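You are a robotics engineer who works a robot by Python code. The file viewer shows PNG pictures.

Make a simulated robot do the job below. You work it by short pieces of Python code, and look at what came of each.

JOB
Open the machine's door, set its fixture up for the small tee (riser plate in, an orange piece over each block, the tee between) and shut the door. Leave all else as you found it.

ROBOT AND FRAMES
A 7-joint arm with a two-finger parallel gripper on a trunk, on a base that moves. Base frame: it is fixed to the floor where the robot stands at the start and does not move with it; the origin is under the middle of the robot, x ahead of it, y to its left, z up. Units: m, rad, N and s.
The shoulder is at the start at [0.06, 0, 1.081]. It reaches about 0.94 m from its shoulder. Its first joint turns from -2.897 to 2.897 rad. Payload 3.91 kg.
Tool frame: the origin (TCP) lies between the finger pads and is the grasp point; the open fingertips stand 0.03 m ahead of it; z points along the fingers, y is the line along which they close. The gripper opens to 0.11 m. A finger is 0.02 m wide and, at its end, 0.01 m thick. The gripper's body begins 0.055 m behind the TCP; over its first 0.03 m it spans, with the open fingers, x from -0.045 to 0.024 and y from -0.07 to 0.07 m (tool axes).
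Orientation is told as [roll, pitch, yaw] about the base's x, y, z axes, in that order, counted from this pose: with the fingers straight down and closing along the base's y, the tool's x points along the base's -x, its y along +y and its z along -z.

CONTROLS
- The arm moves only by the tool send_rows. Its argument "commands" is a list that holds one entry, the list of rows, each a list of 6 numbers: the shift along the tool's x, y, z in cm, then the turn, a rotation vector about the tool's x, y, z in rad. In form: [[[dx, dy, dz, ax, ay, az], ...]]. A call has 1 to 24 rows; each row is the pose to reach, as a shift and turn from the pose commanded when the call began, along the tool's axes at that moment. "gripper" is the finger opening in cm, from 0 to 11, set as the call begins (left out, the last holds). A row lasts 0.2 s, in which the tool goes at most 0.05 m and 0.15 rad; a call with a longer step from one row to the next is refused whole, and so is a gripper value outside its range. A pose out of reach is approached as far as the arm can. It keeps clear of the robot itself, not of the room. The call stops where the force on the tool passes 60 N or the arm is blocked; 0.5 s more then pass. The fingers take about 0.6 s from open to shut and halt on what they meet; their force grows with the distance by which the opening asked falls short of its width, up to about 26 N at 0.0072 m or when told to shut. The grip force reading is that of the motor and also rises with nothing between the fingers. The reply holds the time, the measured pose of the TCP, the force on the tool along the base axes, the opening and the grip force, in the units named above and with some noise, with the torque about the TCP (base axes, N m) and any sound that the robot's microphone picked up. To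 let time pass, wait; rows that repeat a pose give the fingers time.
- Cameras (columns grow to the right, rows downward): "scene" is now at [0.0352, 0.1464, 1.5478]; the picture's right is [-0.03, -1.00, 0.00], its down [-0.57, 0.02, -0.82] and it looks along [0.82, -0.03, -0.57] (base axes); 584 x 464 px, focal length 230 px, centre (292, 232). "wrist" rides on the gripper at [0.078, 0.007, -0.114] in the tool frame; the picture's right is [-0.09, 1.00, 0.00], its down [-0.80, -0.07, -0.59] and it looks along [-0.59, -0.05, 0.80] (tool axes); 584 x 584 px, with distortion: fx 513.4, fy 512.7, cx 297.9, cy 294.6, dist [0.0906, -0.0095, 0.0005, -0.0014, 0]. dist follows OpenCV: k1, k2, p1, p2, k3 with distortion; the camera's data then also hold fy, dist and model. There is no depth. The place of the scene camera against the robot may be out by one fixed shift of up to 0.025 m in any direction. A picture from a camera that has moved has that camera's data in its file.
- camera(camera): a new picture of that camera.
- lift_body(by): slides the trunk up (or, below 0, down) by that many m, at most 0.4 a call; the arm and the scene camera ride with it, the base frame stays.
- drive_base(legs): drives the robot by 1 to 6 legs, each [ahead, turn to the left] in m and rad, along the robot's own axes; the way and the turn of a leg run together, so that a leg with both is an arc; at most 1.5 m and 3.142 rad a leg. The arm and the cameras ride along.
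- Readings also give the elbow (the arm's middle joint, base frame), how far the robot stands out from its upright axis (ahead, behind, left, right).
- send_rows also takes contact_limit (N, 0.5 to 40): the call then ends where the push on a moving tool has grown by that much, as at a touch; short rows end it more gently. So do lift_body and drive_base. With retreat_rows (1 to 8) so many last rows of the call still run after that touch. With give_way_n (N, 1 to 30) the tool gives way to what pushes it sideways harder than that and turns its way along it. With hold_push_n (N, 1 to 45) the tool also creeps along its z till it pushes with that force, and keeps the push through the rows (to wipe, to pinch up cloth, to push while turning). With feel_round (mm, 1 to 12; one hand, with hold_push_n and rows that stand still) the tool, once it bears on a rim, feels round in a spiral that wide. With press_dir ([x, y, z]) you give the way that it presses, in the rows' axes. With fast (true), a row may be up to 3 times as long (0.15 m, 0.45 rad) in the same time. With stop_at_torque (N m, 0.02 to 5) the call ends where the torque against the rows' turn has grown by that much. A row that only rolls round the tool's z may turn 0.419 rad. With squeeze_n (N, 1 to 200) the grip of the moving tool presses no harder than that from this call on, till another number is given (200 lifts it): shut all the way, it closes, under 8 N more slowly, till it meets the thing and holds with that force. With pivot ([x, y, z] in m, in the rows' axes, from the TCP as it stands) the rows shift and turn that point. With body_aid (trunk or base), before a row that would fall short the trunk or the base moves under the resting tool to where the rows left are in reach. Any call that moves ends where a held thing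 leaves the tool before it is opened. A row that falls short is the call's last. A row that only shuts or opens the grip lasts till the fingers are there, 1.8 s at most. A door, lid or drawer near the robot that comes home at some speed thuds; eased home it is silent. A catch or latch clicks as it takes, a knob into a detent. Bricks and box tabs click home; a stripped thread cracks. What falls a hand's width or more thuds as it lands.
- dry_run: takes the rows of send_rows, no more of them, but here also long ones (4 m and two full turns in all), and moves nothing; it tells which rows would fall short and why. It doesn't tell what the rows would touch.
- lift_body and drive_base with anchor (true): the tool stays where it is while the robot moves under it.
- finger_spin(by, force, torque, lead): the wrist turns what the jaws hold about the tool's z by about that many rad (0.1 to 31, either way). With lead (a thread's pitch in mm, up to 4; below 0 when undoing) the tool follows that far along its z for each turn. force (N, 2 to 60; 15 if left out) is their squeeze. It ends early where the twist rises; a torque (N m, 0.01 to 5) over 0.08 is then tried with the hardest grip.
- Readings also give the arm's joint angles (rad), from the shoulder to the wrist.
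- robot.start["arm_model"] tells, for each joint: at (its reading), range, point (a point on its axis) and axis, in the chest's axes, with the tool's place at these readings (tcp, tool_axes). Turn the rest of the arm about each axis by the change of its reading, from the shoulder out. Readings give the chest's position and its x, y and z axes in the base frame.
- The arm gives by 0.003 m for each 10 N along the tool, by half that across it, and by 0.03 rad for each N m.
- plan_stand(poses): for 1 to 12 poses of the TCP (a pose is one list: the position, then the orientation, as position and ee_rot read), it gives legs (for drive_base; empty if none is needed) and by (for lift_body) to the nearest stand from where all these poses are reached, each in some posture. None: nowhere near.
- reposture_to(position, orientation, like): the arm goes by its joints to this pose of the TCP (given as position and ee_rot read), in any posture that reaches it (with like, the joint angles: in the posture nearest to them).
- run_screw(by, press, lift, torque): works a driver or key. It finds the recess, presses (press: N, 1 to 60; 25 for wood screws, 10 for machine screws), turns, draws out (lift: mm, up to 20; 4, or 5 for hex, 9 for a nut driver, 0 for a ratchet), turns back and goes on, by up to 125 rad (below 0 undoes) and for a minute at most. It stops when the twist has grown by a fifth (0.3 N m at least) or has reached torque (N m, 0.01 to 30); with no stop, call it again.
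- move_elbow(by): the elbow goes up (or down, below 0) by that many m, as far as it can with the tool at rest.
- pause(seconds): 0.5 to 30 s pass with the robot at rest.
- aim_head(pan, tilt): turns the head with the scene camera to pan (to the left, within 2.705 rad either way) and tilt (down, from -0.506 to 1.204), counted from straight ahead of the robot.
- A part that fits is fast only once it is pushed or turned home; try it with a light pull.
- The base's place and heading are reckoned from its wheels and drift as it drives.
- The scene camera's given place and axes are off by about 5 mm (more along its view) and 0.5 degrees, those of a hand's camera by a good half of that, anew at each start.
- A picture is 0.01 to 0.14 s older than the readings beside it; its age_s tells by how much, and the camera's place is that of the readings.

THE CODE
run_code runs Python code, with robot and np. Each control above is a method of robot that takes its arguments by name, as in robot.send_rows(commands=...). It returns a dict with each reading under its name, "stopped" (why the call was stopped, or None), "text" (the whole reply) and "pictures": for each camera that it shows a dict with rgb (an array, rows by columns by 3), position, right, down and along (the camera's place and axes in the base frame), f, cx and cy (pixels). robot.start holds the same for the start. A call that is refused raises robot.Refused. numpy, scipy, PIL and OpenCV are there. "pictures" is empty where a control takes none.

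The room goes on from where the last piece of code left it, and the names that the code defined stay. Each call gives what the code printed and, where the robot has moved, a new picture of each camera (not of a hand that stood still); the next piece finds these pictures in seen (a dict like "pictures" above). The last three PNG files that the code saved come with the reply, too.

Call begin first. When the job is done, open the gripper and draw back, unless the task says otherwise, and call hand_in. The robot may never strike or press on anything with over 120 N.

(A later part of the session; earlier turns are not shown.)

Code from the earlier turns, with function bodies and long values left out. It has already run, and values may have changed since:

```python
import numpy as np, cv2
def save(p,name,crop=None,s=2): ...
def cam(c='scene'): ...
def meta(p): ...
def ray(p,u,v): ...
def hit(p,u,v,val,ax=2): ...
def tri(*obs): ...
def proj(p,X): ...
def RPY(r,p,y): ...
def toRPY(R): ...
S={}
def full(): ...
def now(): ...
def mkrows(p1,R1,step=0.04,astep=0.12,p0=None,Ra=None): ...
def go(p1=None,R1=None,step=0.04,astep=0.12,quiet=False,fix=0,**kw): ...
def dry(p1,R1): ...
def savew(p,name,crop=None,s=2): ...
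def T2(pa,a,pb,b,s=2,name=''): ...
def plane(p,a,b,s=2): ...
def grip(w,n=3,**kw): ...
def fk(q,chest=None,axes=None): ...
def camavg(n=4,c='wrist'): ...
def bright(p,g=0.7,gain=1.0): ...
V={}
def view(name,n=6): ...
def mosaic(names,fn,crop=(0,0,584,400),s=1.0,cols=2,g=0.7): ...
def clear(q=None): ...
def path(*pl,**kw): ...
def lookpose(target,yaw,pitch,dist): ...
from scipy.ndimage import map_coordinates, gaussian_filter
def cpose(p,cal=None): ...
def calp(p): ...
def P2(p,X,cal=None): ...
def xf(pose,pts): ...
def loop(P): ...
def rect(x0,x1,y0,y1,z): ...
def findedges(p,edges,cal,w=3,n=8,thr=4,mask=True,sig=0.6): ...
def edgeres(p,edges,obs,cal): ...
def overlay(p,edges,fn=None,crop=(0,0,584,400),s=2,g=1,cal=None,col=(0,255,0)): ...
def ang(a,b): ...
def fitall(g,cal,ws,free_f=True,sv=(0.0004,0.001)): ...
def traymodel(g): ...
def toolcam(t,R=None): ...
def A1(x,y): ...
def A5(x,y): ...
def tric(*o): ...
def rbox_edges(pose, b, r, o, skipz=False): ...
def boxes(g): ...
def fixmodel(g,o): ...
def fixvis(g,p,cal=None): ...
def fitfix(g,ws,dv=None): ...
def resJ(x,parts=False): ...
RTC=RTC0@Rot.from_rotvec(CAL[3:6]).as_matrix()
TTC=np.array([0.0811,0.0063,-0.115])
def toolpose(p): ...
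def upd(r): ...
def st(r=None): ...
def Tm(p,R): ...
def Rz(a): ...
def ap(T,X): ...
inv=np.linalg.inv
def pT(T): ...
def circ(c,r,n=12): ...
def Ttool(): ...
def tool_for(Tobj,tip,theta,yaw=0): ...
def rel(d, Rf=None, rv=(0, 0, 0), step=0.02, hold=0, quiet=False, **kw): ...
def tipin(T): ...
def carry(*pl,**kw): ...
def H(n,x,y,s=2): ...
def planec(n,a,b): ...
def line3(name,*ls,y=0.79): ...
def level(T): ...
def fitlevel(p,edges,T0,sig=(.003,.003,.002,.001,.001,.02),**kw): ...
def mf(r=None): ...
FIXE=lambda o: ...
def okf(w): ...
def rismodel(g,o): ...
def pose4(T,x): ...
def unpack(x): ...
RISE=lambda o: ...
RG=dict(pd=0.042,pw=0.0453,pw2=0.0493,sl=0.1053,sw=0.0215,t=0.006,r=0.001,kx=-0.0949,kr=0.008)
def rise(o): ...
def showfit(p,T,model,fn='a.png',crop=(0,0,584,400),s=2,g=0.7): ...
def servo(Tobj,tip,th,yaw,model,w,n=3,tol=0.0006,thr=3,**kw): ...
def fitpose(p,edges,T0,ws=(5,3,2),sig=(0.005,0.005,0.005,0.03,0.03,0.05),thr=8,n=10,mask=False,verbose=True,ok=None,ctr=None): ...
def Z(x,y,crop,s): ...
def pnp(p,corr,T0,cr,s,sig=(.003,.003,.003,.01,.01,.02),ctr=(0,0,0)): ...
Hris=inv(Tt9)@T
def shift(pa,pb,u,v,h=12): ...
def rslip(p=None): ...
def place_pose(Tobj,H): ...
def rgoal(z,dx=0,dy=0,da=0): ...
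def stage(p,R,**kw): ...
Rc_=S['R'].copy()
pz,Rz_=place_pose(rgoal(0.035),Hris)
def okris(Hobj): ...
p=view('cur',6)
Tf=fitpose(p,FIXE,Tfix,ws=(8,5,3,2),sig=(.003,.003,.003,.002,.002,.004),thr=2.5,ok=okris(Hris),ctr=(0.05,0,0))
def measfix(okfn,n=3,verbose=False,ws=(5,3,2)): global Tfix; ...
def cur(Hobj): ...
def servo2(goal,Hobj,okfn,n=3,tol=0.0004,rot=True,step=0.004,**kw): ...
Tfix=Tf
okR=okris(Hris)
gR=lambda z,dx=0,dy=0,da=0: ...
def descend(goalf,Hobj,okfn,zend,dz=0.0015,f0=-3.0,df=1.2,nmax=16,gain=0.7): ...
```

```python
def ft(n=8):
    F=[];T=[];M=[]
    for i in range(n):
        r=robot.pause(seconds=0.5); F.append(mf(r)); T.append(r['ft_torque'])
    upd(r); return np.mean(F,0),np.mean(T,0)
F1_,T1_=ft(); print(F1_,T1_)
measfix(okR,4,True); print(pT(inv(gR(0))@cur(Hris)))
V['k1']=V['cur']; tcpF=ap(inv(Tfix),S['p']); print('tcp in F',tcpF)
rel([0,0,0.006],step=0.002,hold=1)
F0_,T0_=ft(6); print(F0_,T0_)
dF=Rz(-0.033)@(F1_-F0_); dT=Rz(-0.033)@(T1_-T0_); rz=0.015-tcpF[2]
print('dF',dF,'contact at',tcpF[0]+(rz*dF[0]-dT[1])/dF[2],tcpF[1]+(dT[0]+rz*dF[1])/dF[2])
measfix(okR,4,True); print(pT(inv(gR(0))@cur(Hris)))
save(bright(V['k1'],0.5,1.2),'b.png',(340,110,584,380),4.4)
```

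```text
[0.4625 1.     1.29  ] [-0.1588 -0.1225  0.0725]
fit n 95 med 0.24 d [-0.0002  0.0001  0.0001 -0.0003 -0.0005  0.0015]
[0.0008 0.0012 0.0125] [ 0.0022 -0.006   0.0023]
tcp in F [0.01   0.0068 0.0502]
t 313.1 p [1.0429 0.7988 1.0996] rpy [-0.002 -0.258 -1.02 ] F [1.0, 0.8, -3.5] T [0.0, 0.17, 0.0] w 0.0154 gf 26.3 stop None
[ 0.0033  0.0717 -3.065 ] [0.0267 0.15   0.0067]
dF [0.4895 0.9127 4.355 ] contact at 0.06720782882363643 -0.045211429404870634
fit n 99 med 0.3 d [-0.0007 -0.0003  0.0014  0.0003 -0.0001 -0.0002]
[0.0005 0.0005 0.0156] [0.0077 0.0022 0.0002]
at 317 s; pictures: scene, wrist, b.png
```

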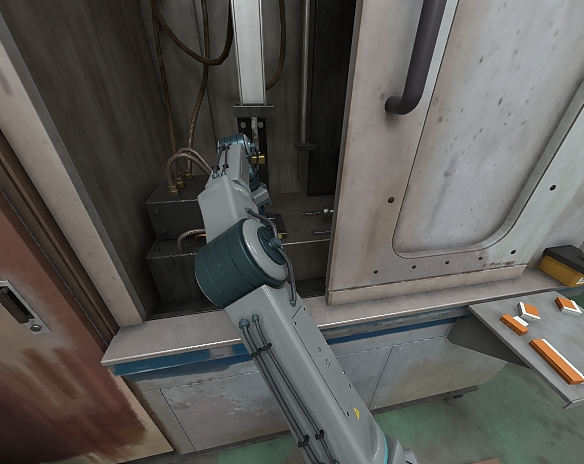

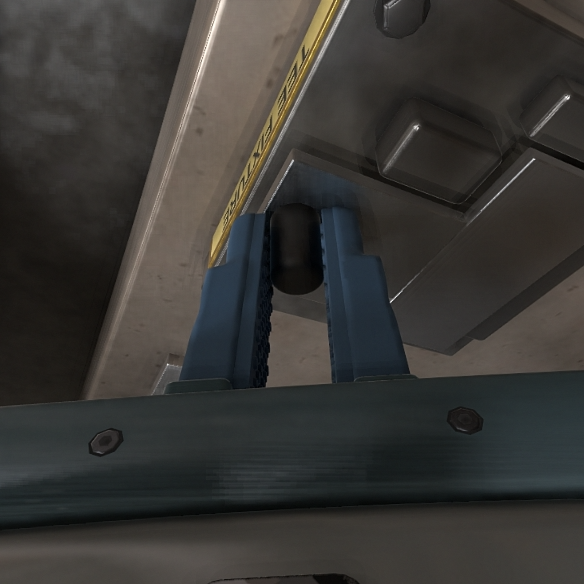

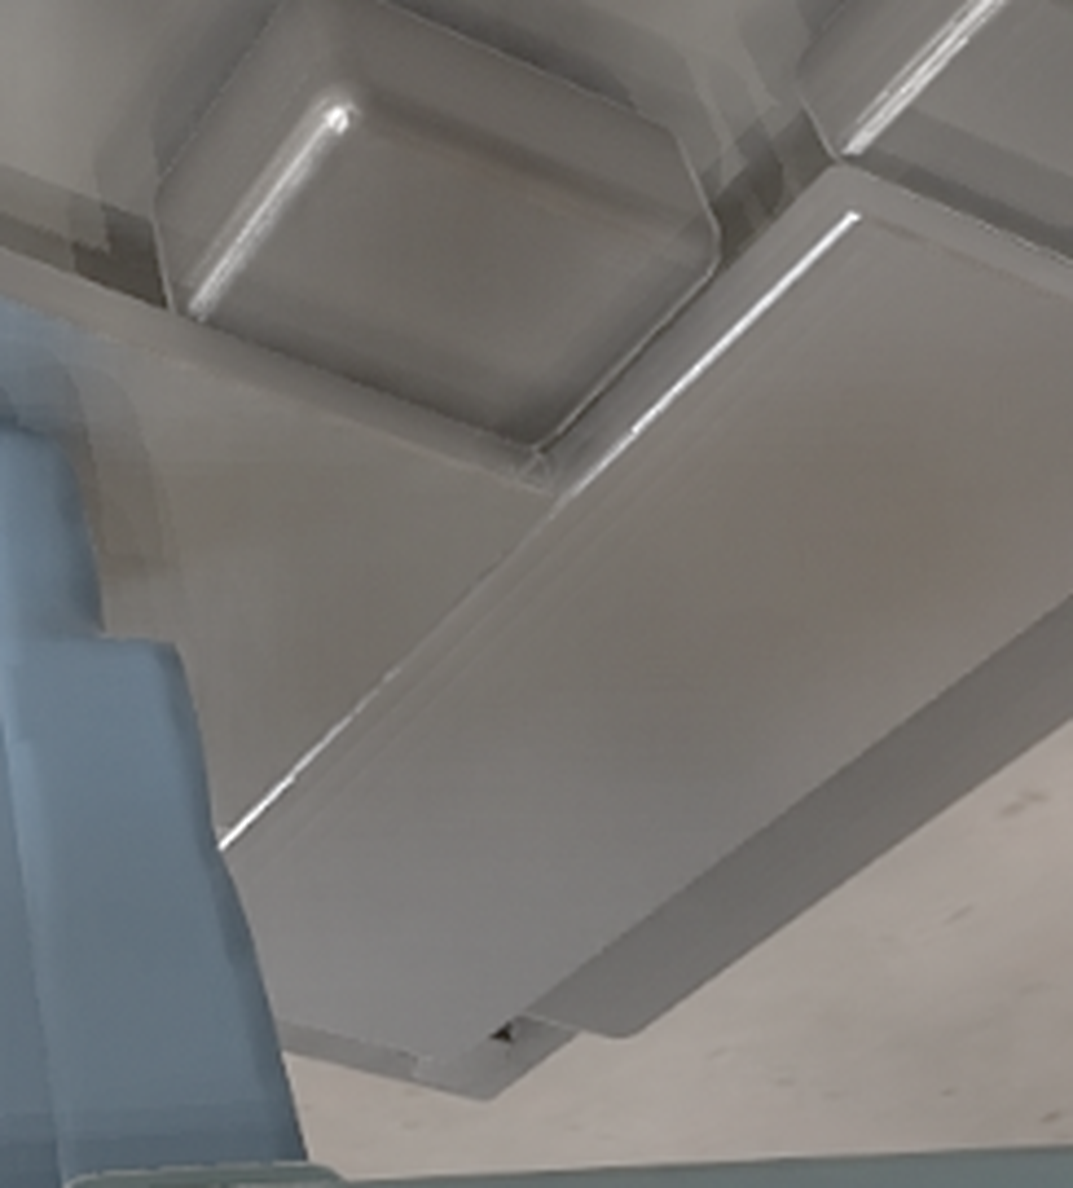

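```python
def coarse(p,edges,T0,ok=None,rng=0.003,stp=0.0003,clip=8,drng=0.002):
    if 'sm' not in p: p['sm']=gaussian_filter(np.asarray(p['rgb'],float),(0.6,0.6,0))
    im=gaussian_filter(p['sm'],(0.6,0.6,0)); gy,gx=np.gradient(im,axis=(0,1))
    o,Rc=cpose(p); E=ap(T0,np.array(edges(ap(inv(T0),o)) if callable(edges) else edges,float))
    f=np.linspace(0.1,0.9,10)[None,:,None]; X=(E[:,:1]*(1-f)+E[:,1:]*f).reshape(-1,3); D=np.repeat(E[:,1]-E[:,0],10,0)
    u=P2(p,X); t=P2(p,X+0.01*D)-u; t/=np.linalg.norm(t,axis=1,keepdims=True)+1e-12
    keep=(u[:,0]>12)&(u[:,0]<572)&(u[:,1]>12)&(u[:,1]<392-u[:,0]*0.062)
    if ok: keep&=np.array([ok(q) for q in u])
    X=X[keep];u=u[keep];n=np.c_[-t[keep,1],t[keep,0]]
    vd=X.mean(0)-o; vd/=np.linalg.norm(vd); a=np.cross(Rc[:,1],vd); a/=np.linalg.norm(a); b=np.cross(vd,a); B=np.array([a,b,vd])
    J=np.stack([(P2(p,X+1e-4*B[k])-u)/1e-4 for k in range(3)],-1)
    gs=np.arange(-rng,rng+1e-9,stp); G=np.array(np.meshgrid(gs,gs,np.linspace(-drng,drng,5))).reshape(3,-1).T
    U=u[None]+np.einsum('nij,gj->gni',J,G); mx=U[...,0].astype(np.float32); my=U[...,1].astype(np.float32)
    GX=cv2.remap(gx.astype(np.float32),mx,my,cv2.INTER_LINEAR); GY=cv2.remap(gy.astype(np.float32),mx,my,cv2.INTER_LINEAR)
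    sc=np.minimum(np.linalg.norm(GX*n[None,:,:1]+GY*n[None,:,1:],axis=2),clip).mean(1)*(1-0.03*np.sum((G/0.002)**2,1)**0.5)
    T=T0.copy(); T[:3,3]+=G[sc.argmax()]@B; return T
def measfix(okfn,n=3,verbose=False,ws=(2.5,2,1.5)):
    global Tfix
    p=view('cur',n); T0=Tfix.copy(); T0[:3,:3]=Rz(0.033); T0=coarse(p,FIXE,T0,okfn)
    Tfix=fitpose(p,FIXE,T0,ws=ws,sig=(.002,.002,.002,.002,.002,.004),thr=2.5,ok=okfn,ctr=(0.05,0,0),verbose=verbose); return p
def rescale(Hobj,k):
    H2=Hobj.copy(); H2[:3,3]=TTC+k*(Hobj[:3,3]-TTC); return H2
Hris_raw=Hris.copy(); RG_raw=dict(RG); kk=0.981
Hris=rescale(Hris_raw,kk); RG={k:v*kk for k,v in RG_raw.items()}
gR=lambda z,dx=0,dy=0,da=0: Tm([0.1059+dx,dy,z+0.0059],Rz(da))
measfix(okR,3,True); print(pT(inv(gR(0))@cur(Hris)))
servo2(gR(0.0175),Hris,okR,n=4,tol=0.0003)
showfit(V['cur'],[Tfix,Ttool()@Hris],[FIXE,rise],crop=(244,20,584,380),s=3.2,g=0.55)
```

```text
fit n 92 med 0.27 d [-0.0003  0.0007  0.0007 -0.0002 -0.0004  0.0012]
[-0.0019  0.0024  0.0182] [ 0.0082  0.0025 -0.0011]
servo err [-0.0011  0.0005  0.0002] [-0.0044 -0.0014  0.0021] F [-0.22  0.45 -2.81] None
servo err [ 0.0001  0.0004 -0.0003] [-0.0042  0.0003  0.002 ] F [-0.42 -0.03 -3.32] None
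servo err [-0.0007 -0.0002 -0.    ] [0.005  0.0029 0.002 ] F [-0.22  0.04 -3.31] None
servo err [ 0.0007 -0.      0.0007] [ 0.0044 -0.0013  0.0019] F [ 0.11  0.02 -2.84] None
at 321 s; pictures: scene, wrist, a.png
```

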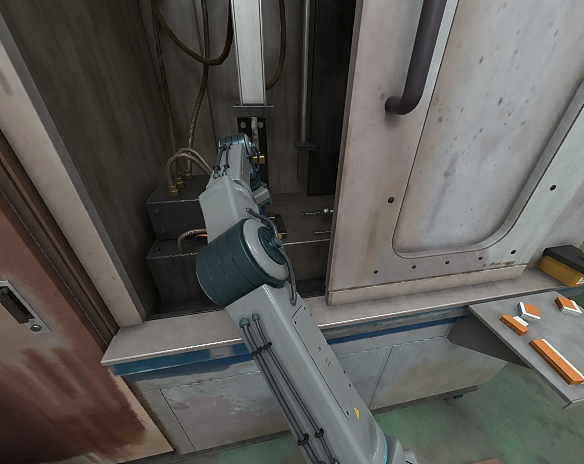

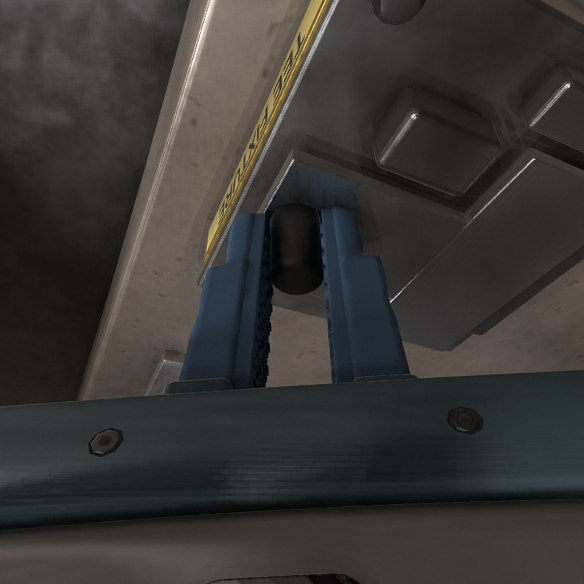

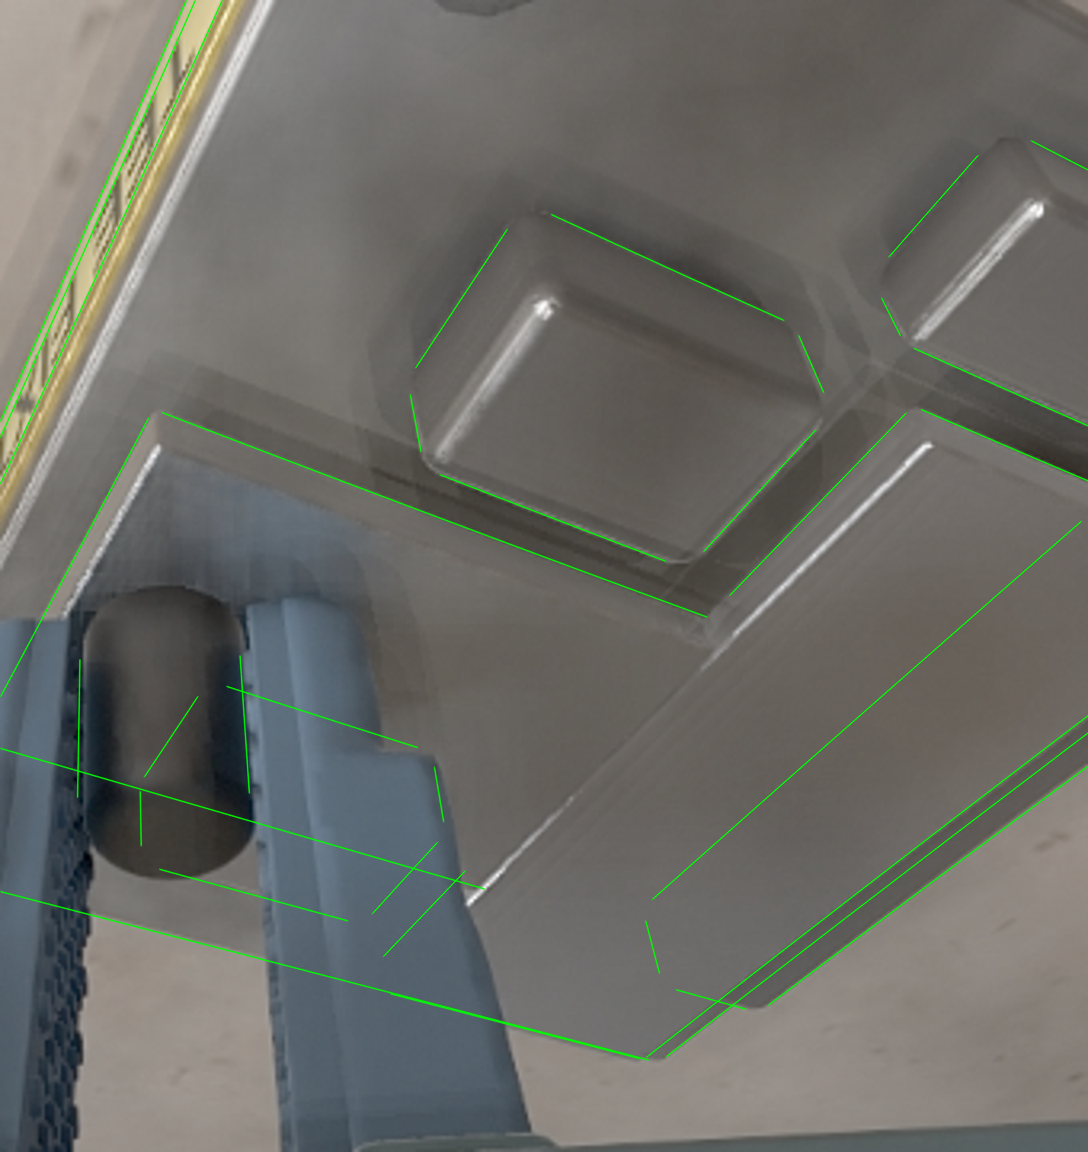

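```python
descend(gR,Hris,okR,-0.003,gain=0.5)
save(bright(V['cur'],0.5,1.2),'b.png',(244,20,584,380),3.2)
```

```text
[0.001  0.0001 0.0168] [ 0.0035 -0.0009  0.0032] F [ 0.26   0.125 -3.01 ] T [0.04, 0.16, 0.0]
[-0.0004 -0.0001  0.0147] [0.0025 0.0011 0.0009] F [ 0.04  -0.11  -3.405] T [0.0, 0.15, -0.06]
[ 0.0004 -0.      0.0138] [ 0.0013 -0.0035  0.0026] F [ 1.05   0.045 -2.41 ] T [-0.06, 0.05, 0.05]
[ 0.0003 -0.0002  0.0139] [-0.0015 -0.0086 -0.0023] F [ 2.42  -0.275 -0.805] T [-0.09, -0.06, 0.12]
contact
at 327 s; pictures: scene, wrist, b.png
```

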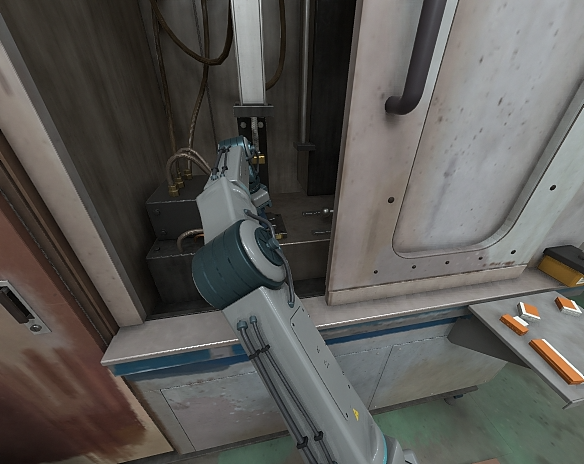

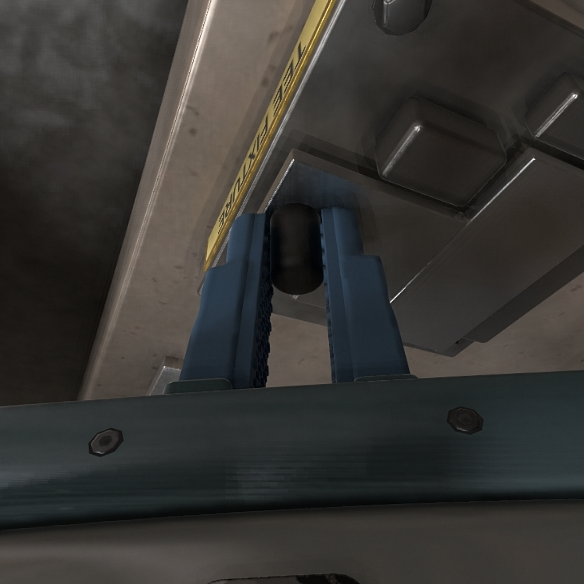

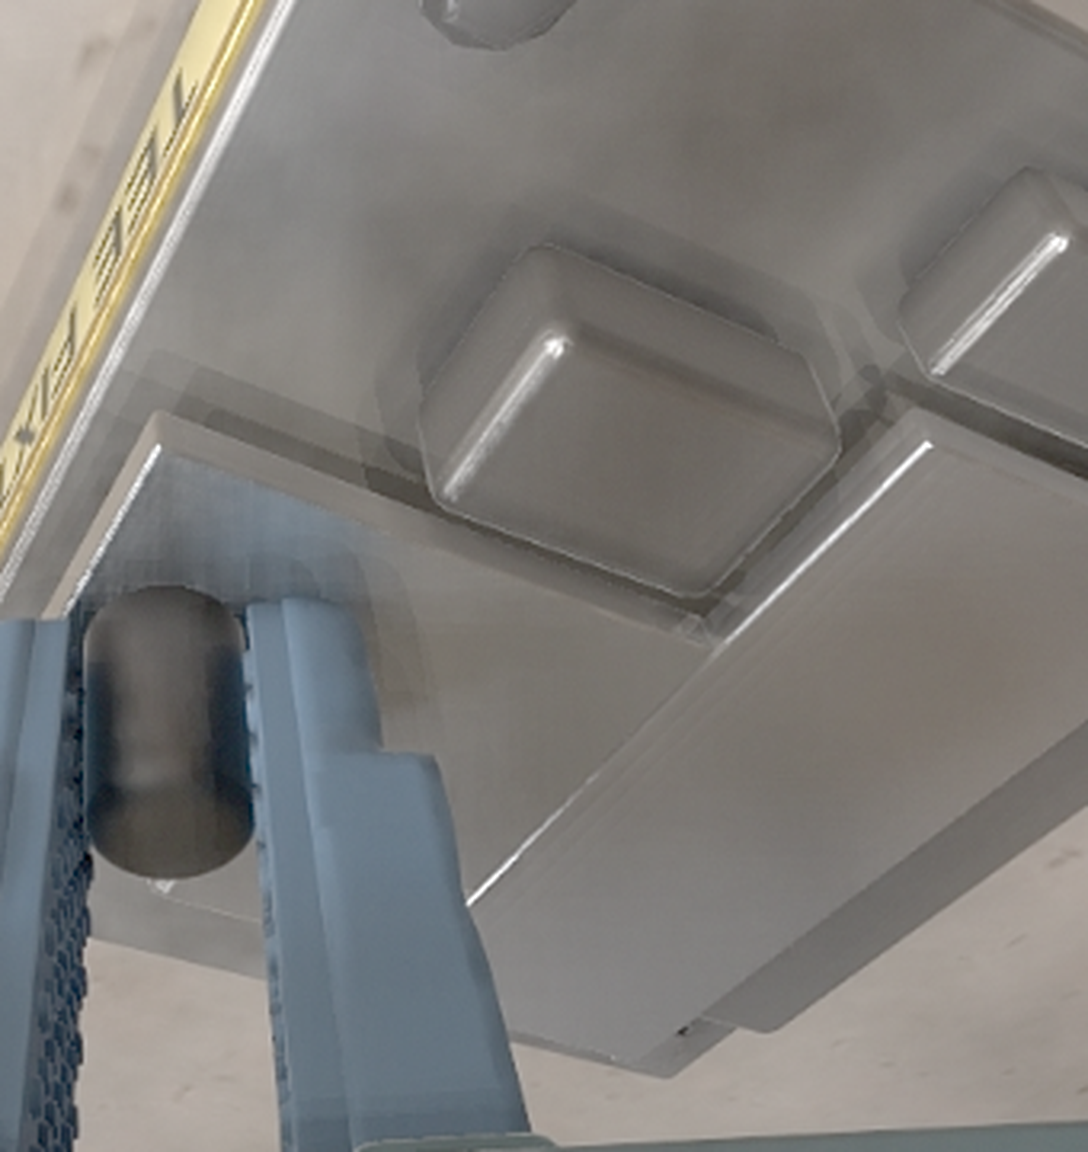

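```python
def where(F,T,F0,T0,z=0.015):
    Rf=level(Tfix)[:3,:3]; tcpF=ap(inv(Tfix),S['p']); dF=Rf.T@(F-F0); dT=Rf.T@(T-T0); rz=z-tcpF[2]
    A=np.array([[0,dF[2]],[-dF[2],0],[dF[1],-dF[0]]]); b=dT-np.array([-rz*dF[1],rz*dF[0],0]); r=np.linalg.lstsq(A,b,rcond=None)[0]
    print('dF',np.round(dF,2),'dT',np.round(dT,3),'contact at',np.round(tcpF[:2]+r,4))
where(*ft(5),F0_,T0_)
rel([0.0005,0,0.004],step=0.002,hold=1)
measfix(okR,3); print(pT(inv(gR(0))@cur(Hris)))
gR2=lambda z: Tm([0.1059+0.0009,0.0002,z+0.0059],Rz(0.008))
servo2(gR2(0.0165),Hris,okR,n=3,tol=0.0004)
c=descend(gR2,Hris,okR,-0.003,gain=0.3,df=1.0)
if c: where(*ft(5),F0_,T0_)
save(bright(V['cur'],0.5,1.2),'b.png',(244,20,584,380),3.2)
```

```text
dF [ 2.57 -0.11  2.49] dT [-0.163 -0.237  0.113] contact at [ 0.0722 -0.0508]
t 330.5 p [1.044  0.7971 1.0968] rpy [-0.003 -0.266 -1.024] F [-0.6, -0.3, -2.7] T [0.0, 0.13, 0.02] w 0.0154 gf 26.2 stop None
[-0.0003 -0.0003  0.0156] [ 0.0009 -0.0007 -0.005 ]
servo err [-0.0004 -0.0002  0.0011] [-0.0002 -0.001   0.0011] F [-0.15 -0.03 -2.84] None
servo err [-0.0003  0.0002 -0.0006] [-0.0013 -0.0004  0.0014] F [-0.15  0.08 -2.93] None
[-0.0001  0.0003  0.0148] [ 0.0004 -0.0016  0.0009] F [-0.1  -0.04 -3.23] T [0.01, 0.16, 0.0]
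[ 0.0004 -0.0005  0.0143] [-0.0003 -0.0027  0.001 ] F [-0.945 -0.205 -2.1  ] T [0.02, 0.11, 0.02]
[ 0.0005 -0.      0.0139] [-0.0004 -0.0067  0.0009] F [-2.46  -1.395 -0.26 ] T [0.07, -0.02, -0.03]
contact
dF [-2.49 -1.16  2.62] dT [ 0.026 -0.171 -0.023] contact at [0.1083 0.0333]
at 340 s; pictures: scene, wrist, b.png
```

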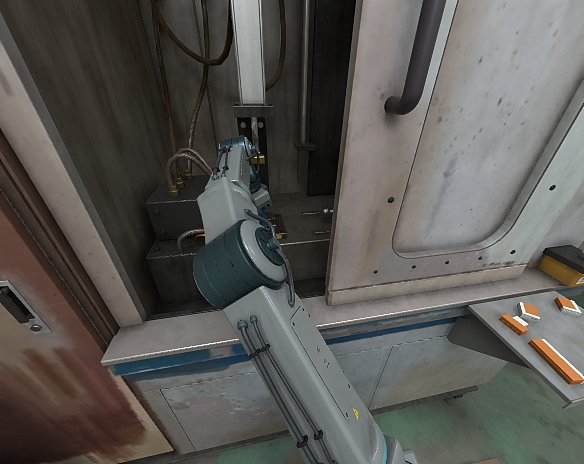

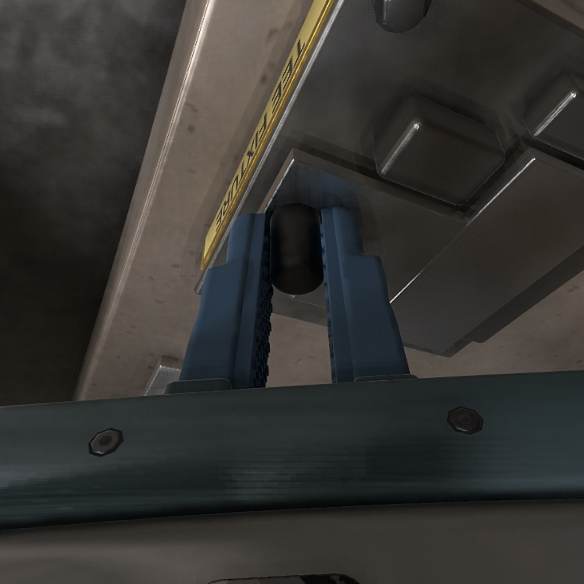

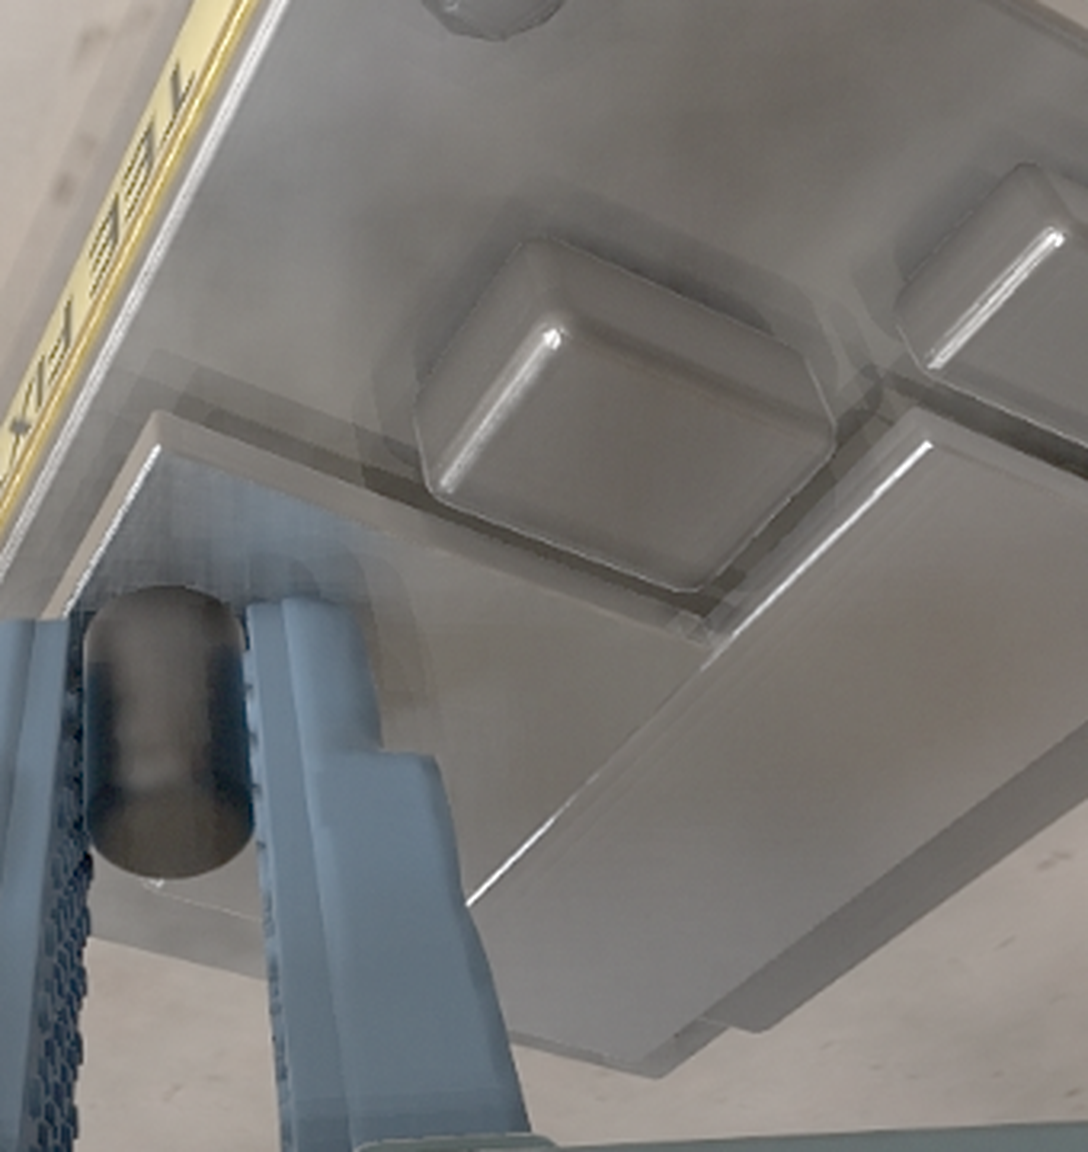

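```python
def admit(goalf,Hobj,okfn,F0,T0,piv,zend=0.0,n=12,dz=0.0008,fmax=2.5,kx=0.00016,kr=0.05,nft=2,look=True):
    for k in range(n):
        F,T=ft(nft); Rf=level(Tfix)[:3,:3]; dF=Rf.T@(F-F0); dT=Rf.T@(T-T0)
        if look: measfix(okfn,2)
        c=inv(goalf(0))@cur(Hobj); tcpF=ap(inv(Tfix),S['p']); r=np.array(piv)-tcpF[:2]
        tz=dT[2]-(r[0]*dF[1]-r[1]*dF[0])
        print(k,pT(c),'dF',np.round(dF,2),'dT',np.round(dT,2),'tz',round(tz,3))
        if c[2,3]<zend+0.0015 and dF[2]>fmax*0.8: print('down'); return True
        lat=np.where(np.abs(dF[:2])>0.35,dF[:2],0)*kx; da=kr*tz if abs(tz)>0.03 else 0
        d=np.r_[lat+np.array([r[1],-r[0]])*da,-dz if dF[2]<fmax else (0 if dF[2]<1.6*fmax else dz)]
        if np.linalg.norm(d)<1e-5: print('stuck'); return False
        rel(d,Rf=Rf,rv=(0,0,da),quiet=True)
admit(gR,Hris,okR,F0_,T0_,(0.085,0.0),n=10)
save(bright(V['cur'],0.5,1.2),'b.png',(244,20,584,380),3.2)
```

```text
0 [0.0011 0.0004 0.014 ] [-0.0006 -0.0062  0.0078] dF [-2.44 -1.06  2.84] dT [ 0.05 -0.13 -0.02] tz 0.069
1 [0.001  0.0006 0.0114] [-0.0007 -0.0001  0.008 ] dF [-1.05 -0.46  0.27] dT [-0.02  0.05  0.02] tz 0.055
2 [0.0008 0.0004 0.0108] [-0.0009 -0.0004  0.0086] dF [-0.96 -0.25  0.02] dT [0.02 0.01 0.  ] tz 0.025
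3 [0.0008 0.0006 0.0099] [-0.0004 -0.      0.0087] dF [-0.49 -0.13 -0.28] dT [-0.01  0.02  0.06] tz 0.07
4 [0.0004 0.0006 0.0099] [-0.0004 -0.0025  0.0174] dF [-0.72  0.18  0.11] dT [-0.01  0.06 -0.02] tz -0.027
5 [0.0004 0.0006 0.0099] [-0.0005 -0.0026  0.0177] dF [-0.76  0.28 -0.15] dT [ 0.01  0.04 -0.03] tz -0.05
6 [0.0004 0.0006 0.0086] [ 0.0014 -0.003   0.0174] dF [-0.3   1.87 -0.03] dT [ 0.06 -0.    0.02] tz -0.117
7 [0.0005 0.0001 0.0079] [0.0006 0.0003 0.0108] dF [0.12 0.82 0.15] dT [-0.01 -0.01  0.01] tz -0.052
8 [0.0002 0.0008 0.0072] [0.0004 0.0019 0.0093] dF [ 0.22 -0.46 -0.08] dT [-0.03 -0.03 -0.02] tz 0.011
9 [0.0006 0.0008 0.0059] [-0.0002  0.0014  0.0097] dF [-0.18 -0.32 -0.18] dT [-0.04 -0.01 -0.04] tz -0.013
at 360 s; pictures: scene, wrist, b.png
```

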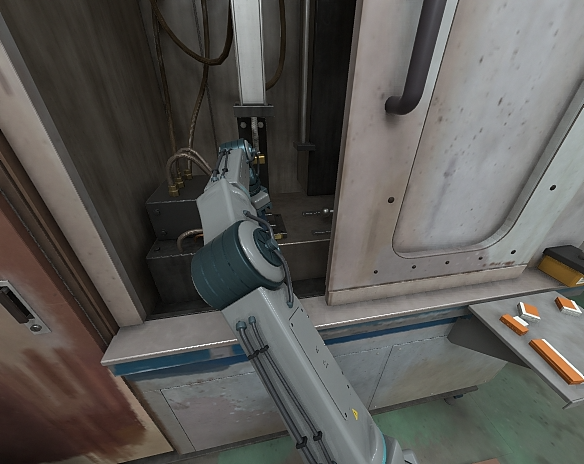

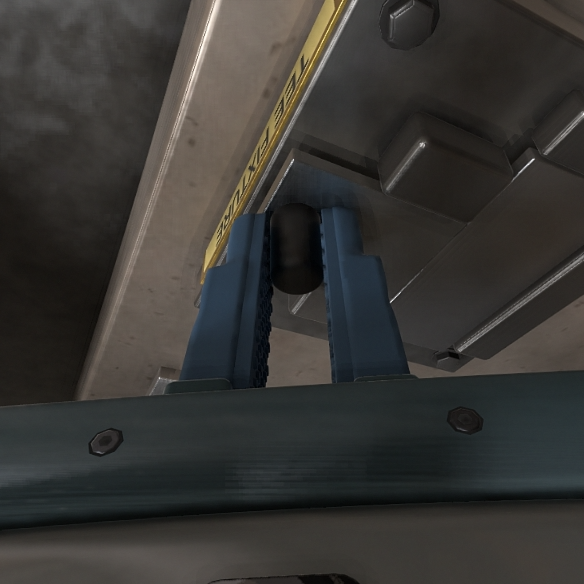

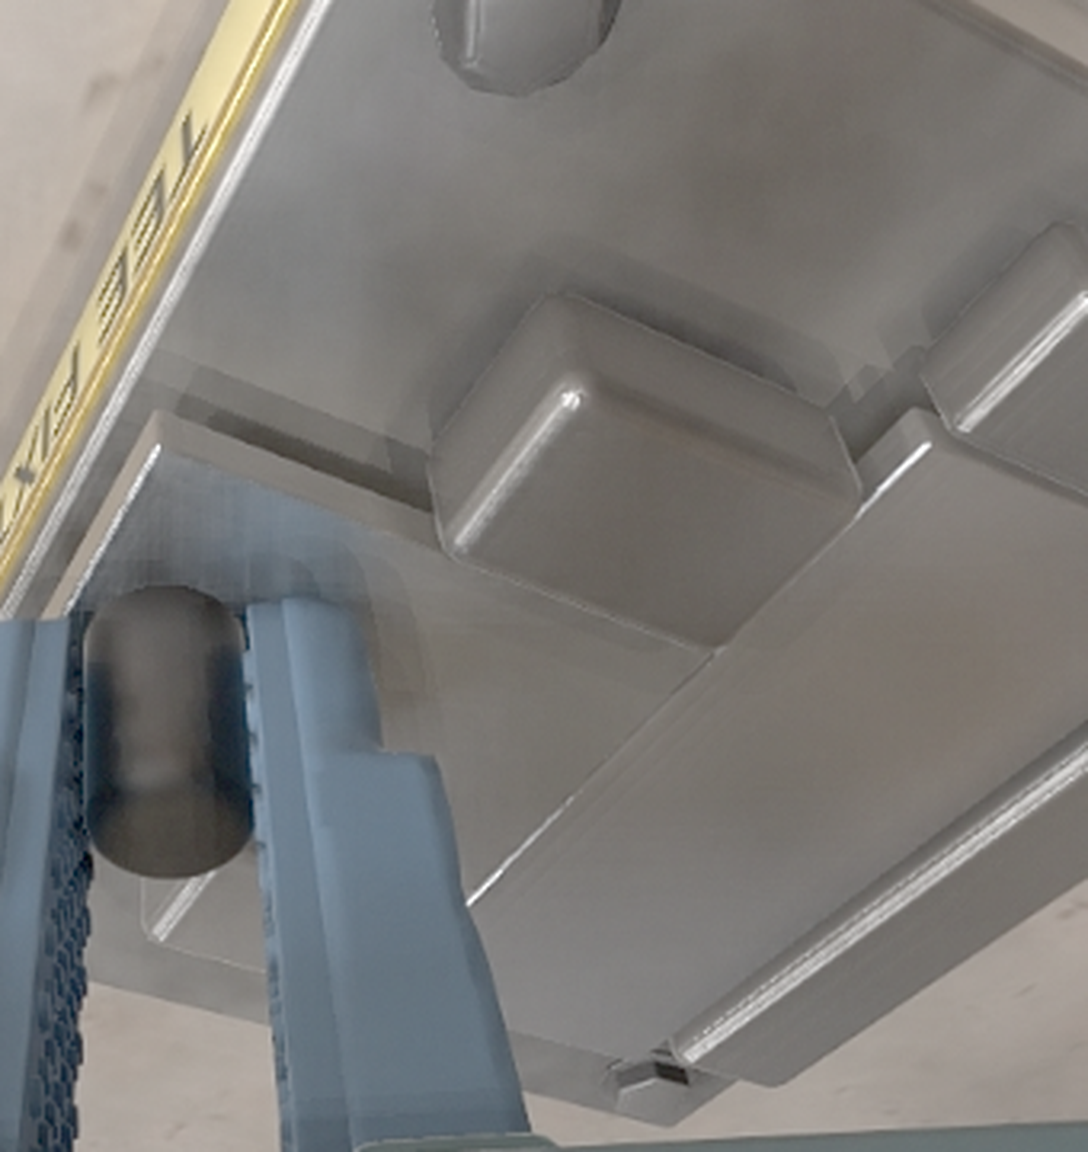

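```python
admit(gR,Hris,okR,F0_,T0_,(0.085,0.0),n=12,dz=0.0012,fmax=3.2,kr=0.02)
save(bright(V['cur'],0.5,1.2),'b.png',(244,20,584,380),3.2)
```

```text
0 [0.0005 0.0009 0.0058] [0.0001 0.0012 0.0097] dF [-0.04 -0.4  -0.12] dT [-0.03  0.05 -0.  ] tz 0.028
1 [ 0.0009 -0.      0.0036] [0.0011 0.0017 0.0093] dF [0.15 0.02 0.19] dT [-0.02 -0.    0.  ] tz 0.001
2 [0.0009 0.0001 0.0024] [0.0002 0.0019 0.0086] dF [-0.3   0.02  0.07] dT [-0.02  0.    0.  ] tz 0.003
3 [0.0008 0.0004 0.0014] [0.0028 0.0022 0.0086] dF [-0.54 -0.07  0.07] dT [-0.01  0.03  0.02] tz 0.025
4 [0.0009 0.0004 0.    ] [0.0004 0.0027 0.0088] dF [-0.59 -0.25 -0.15] dT [-0.02  0.02 -0.01] tz 0.013
5 [ 0.0003  0.0007 -0.0011] [0.0003 0.0016 0.0094] dF [ 0.07 -0.06  0.31] dT [-0.01 -0.05 -0.01] tz -0.007
6 [ 0.0004  0.0006 -0.001 ] [ 0.0008 -0.004   0.0062] dF [-0.23 -0.5   2.05] dT [-0.03 -0.18 -0.04] tz 0.001
7 [ 0.0002  0.0007 -0.0012] [-0.     -0.0031  0.0071] dF [-0.19 -0.47  5.1 ] dT [-0.05 -0.19 -0.05] tz -0.012
down
at 376 s; pictures: scene, wrist, b.png
```

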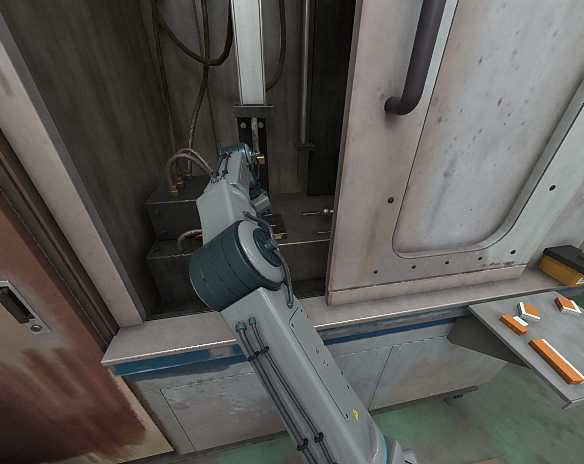

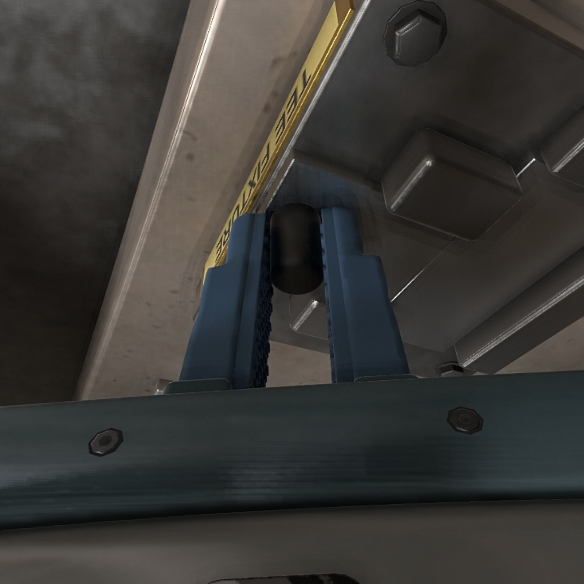

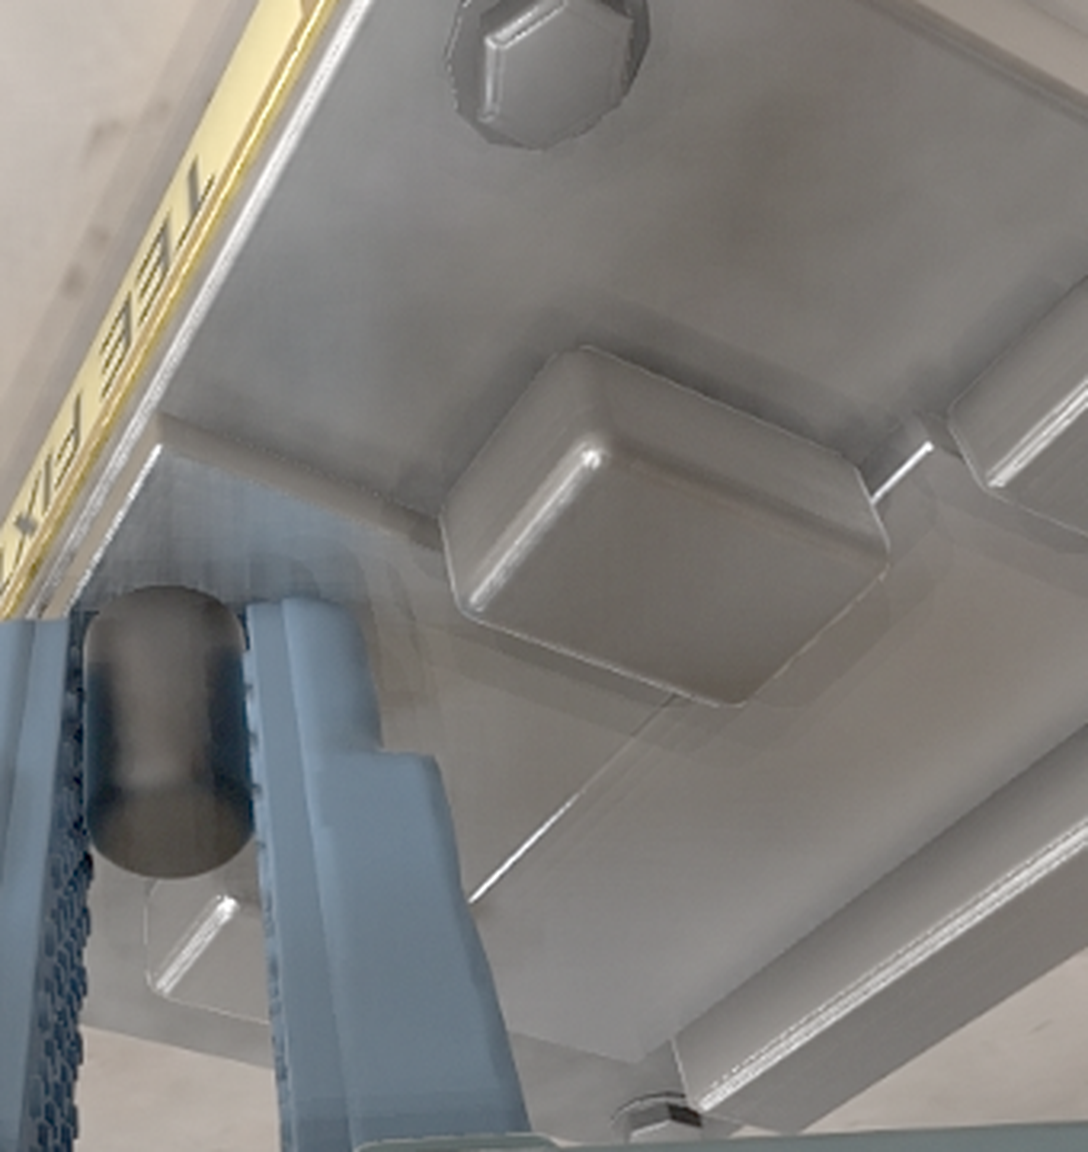

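```python
Ris_in_F=cur(Hris).copy()
grip(2.3,4)
rel([0,0,0.04],step=0.005)
p=view('h0',4)
path(([0.98,0.795,1.14],RPY(0,-0.3,-0.6)),gripper=10); view('h1',4)
path(([1.01,0.787,1.15],RPY(0,-0.3,0.033))); view('h2',4)
path(([1.02,0.787,1.11],RPY(0,-0.65,0.033))); view('h3',4)
path(([0.93,0.787,1.16],RPY(0,-0.65,0.033))); view('h4',4)
path(([0.90,0.787,1.24],RPY(0,-0.40,0.033))); view('h5',4)
mosaic(['h0','h1','h2','h3'],'a.png',g=0.6)
```

```text
t 377.2 p [1.0453 0.7978 1.0812] rpy [-0.005 -0.267 -1.01 ] F [0.3, -0.5, -0.6] T [0.02, 0.02, 0.02] w 0.0232 gf 0.0 stop None
  >> mean force: [-0.02, -0.18, -0.52]
t 379.4 p [1.0453 0.7975 1.1165] rpy [-0.006 -0.266 -1.009] F [-0.6, -0.9, 0.3] T [-0.02, 0.02, 0.0] w 0.0232 gf 0.0 stop None
[0.9794 0.7947 1.1394] [ 0.    -0.301 -0.601] q [2.124, -0.489, 2.089, 1.281, 0.241, 1.358, 0.648] el [0.5785, 0.8039, 1.288] F [0.7, 0.4, 0.0] w 0.0999 {'door': 0.125, 'handle': 0.189, 'pad': 0.093, 'brk': 0.093}
[1.0106 0.7863 1.151 ] [-0.006 -0.297  0.041] q [2.288, -0.489, 2.173, 1.208, 0.415, 1.339, -0.072] el [0.6038, 0.785, 1.2859] F [0.2, 0.0, -0.1] w 0.0999 {'door': 0.089, 'handle': 0.157, 'pad': 0.065, 'brk': 0.069}
[1.0192 0.7869 1.1093] [ 0.007 -0.651  0.028] q [2.03, -0.354, 2.072, 1.63, 0.36, 0.698, -0.058] el [0.5439, 0.7733, 1.3094] F [0.7, -0.1, 0.0] w 0.0999 {'door': 0.082, 'handle': 0.166, 'pad': 0.099, 'brk': 0.148}
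[0.9318 0.7863 1.1566] [-0.006 -0.652  0.036] q [1.482, 0.073, 1.897, 1.768, -0.4, 0.813, 0.546] el [0.4838, 0.643, 1.341] F [-0.4, -0.4, 0.6] w 0.0999 {'door': 0.081, 'handle': 0.122, 'pad': 0.17, 'brk': 0.193}
[0.8995 0.7882 1.24  ] [ 0.    -0.4    0.033] q [1.6, -0.148, 1.765, 1.382, 0.087, 1.333, 0.155] el [0.4871, 0.7177, 1.3327] F [-1.0, 0.0, -1.1] w 0.0999 {'door': 0.085, 'handle': 0.132, 'pad': 0.181, 'brk': 0.161}
at 388 s; pictures: scene, wrist, a.png
```

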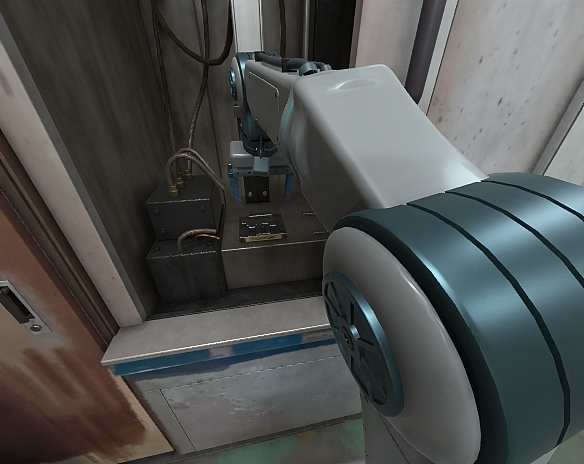

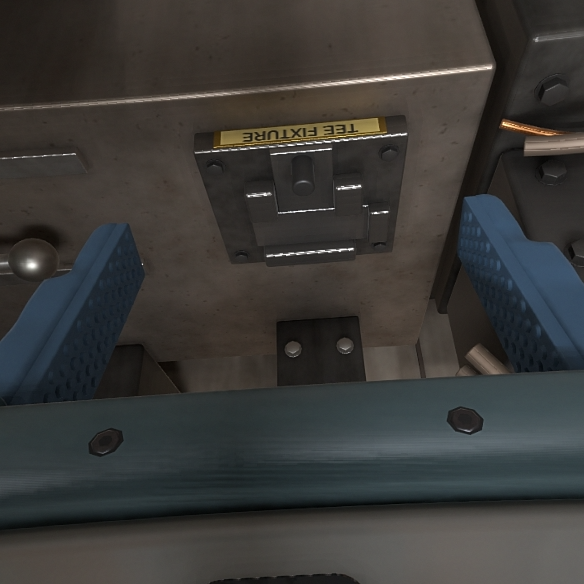

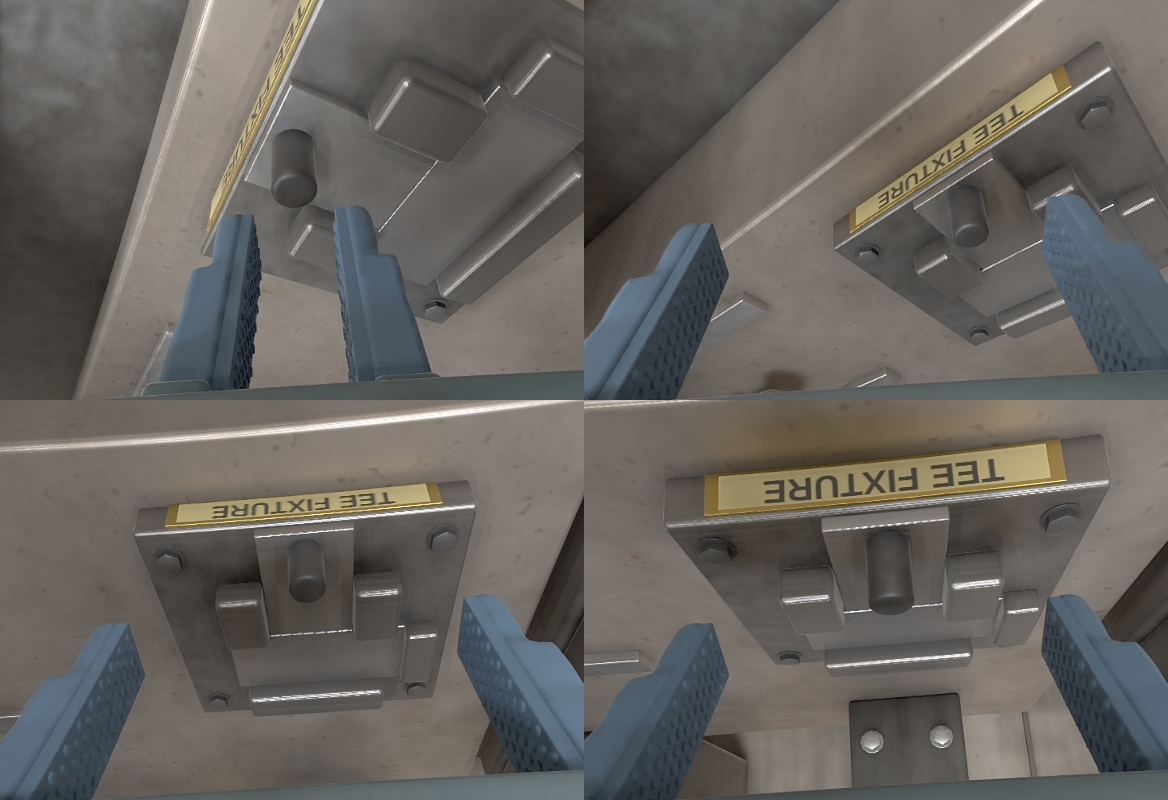

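```python
def FIXE2(o):
    # with the riser in: drop edges that it covers
    E=FIXE(o); out=[]
    for A,B in E:
        m=(A+B)/2
        if min(A[2],B[2])<0.0065 and m[2]>-0.0001 and 0.02<m[0]<0.115 and abs(m[1])<0.055 and not (m[0]<0.06 and (m[0]<0.035 or abs(m[1])>0.035)): continue
        out.append((A,B))
    return out
Tf0=Tm([1.033,0.791,1.045],Rz(0.033)); dat=[]
for n in ['f0','f1','f2','f3','f4','f5','f6','f7','e1','e2','h0','h1','h2','h3','h4','h5']:
    p=V[n]; w={'e':0.024,'f':0.11,'h':0.1}[n[0]] if n!='h0' else 0.023; m=FIXE2 if n[0]=='h' else FIXE
    T=coarse(p,m,Tf0,okf(w),rng=0.006,stp=0.0004,drng=0.004); T=fitpose(p,m,T,ws=(3,2,1.5),sig=(.004,.004,.004,.006,.006,.006),thr=2.5,ok=okf(w),ctr=(0.05,0,0),verbose=False)
    c=ap(T,[0.05,0,0]); o=cpose(p)[0]; dat.append((o,c-o)); print(n,pT(T),np.round(np.linalg.norm(c-o),3)); p['Tf']=T
for nm,idx in (('f',range(8)),('h',range(8,16)),('h-front',range(12,16)),('all',range(16))):
    A=np.vstack([np.c_[np.eye(3),-dat[i][1]] for i in idx]); b=np.concatenate([dat[i][0] for i in idx]); x=np.linalg.lstsq(A,b,rcond=None)[0]; print(nm,x,np.std(A@x-b))
p=V['h3']; RG=dict(RG_raw); RG={k:v*0.974 for k,v in RG_raw.items()}
showfit(p,[p['Tf'],p['Tf']@Tm([0.1062,0.0003,0.0058],np.eye(3))],[FIXE2,rise],crop=(170,70,470,290),s=4,g=0.55)
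```

```text
f0 [1.0322 0.7901 1.045 ] [ 0.0002 -0.0028  0.0344] 0.273
f1 [1.033  0.7894 1.0446] [ 0.001  -0.0034  0.0321] 0.259
f2 [1.032  0.7904 1.0445] [ 0.0017 -0.0014  0.0292] 0.273
f3 [1.032  0.7922 1.0443] [-0.0008 -0.0021  0.0366] 0.275
f4 [1.0322 0.7906 1.0439] [0.0001 0.0045 0.0332] 0.274
f5 [1.0315 0.7899 1.0429] [0.0023 0.005  0.0328] 0.223
f6 [1.0309 0.7893 1.0454] [-0.002   0.004   0.0306] 0.266
f7 [1.0306 0.7901 1.0443] [0.0026 0.0049 0.0358] 0.259
e1 [1.0331 0.7926 1.045 ] [0.0023 0.0002 0.0331] 0.203
e2 [1.0327 0.793  1.0448] [ 0.0047 -0.0011  0.0373] 0.185
h0 [1.0332 0.7932 1.0437] [ 0.0011 -0.0015  0.0303] 0.21
h1 [1.0324 0.7908 1.0452] [-0.0006  0.0011  0.0339] 0.272
h2 [1.0319 0.7907 1.0452] [ 0.0021 -0.0036  0.0327] 0.266
h3 [1.0318 0.7905 1.0446] [0.002  0.0031 0.034 ] 0.225
h4 [1.0309 0.7906 1.0439] [-0.0002  0.004   0.0345] 0.323
h5 [1.0305 0.7905 1.0444] [ 0.0015 -0.0001  0.032 ] 0.404
f [1.0849 0.7919 1.0418 1.0156] 0.0006351884929316399
h [1.0841 0.7927 1.0427 1.0114] 0.0005996342848824107
h-front [1.0827 0.7923 1.0434 1.0061] 0.000409752436899461
all [1.0845 0.7922 1.0423 1.0134] 0.0006534517342210542
at 388 s; pictures: a.png
```

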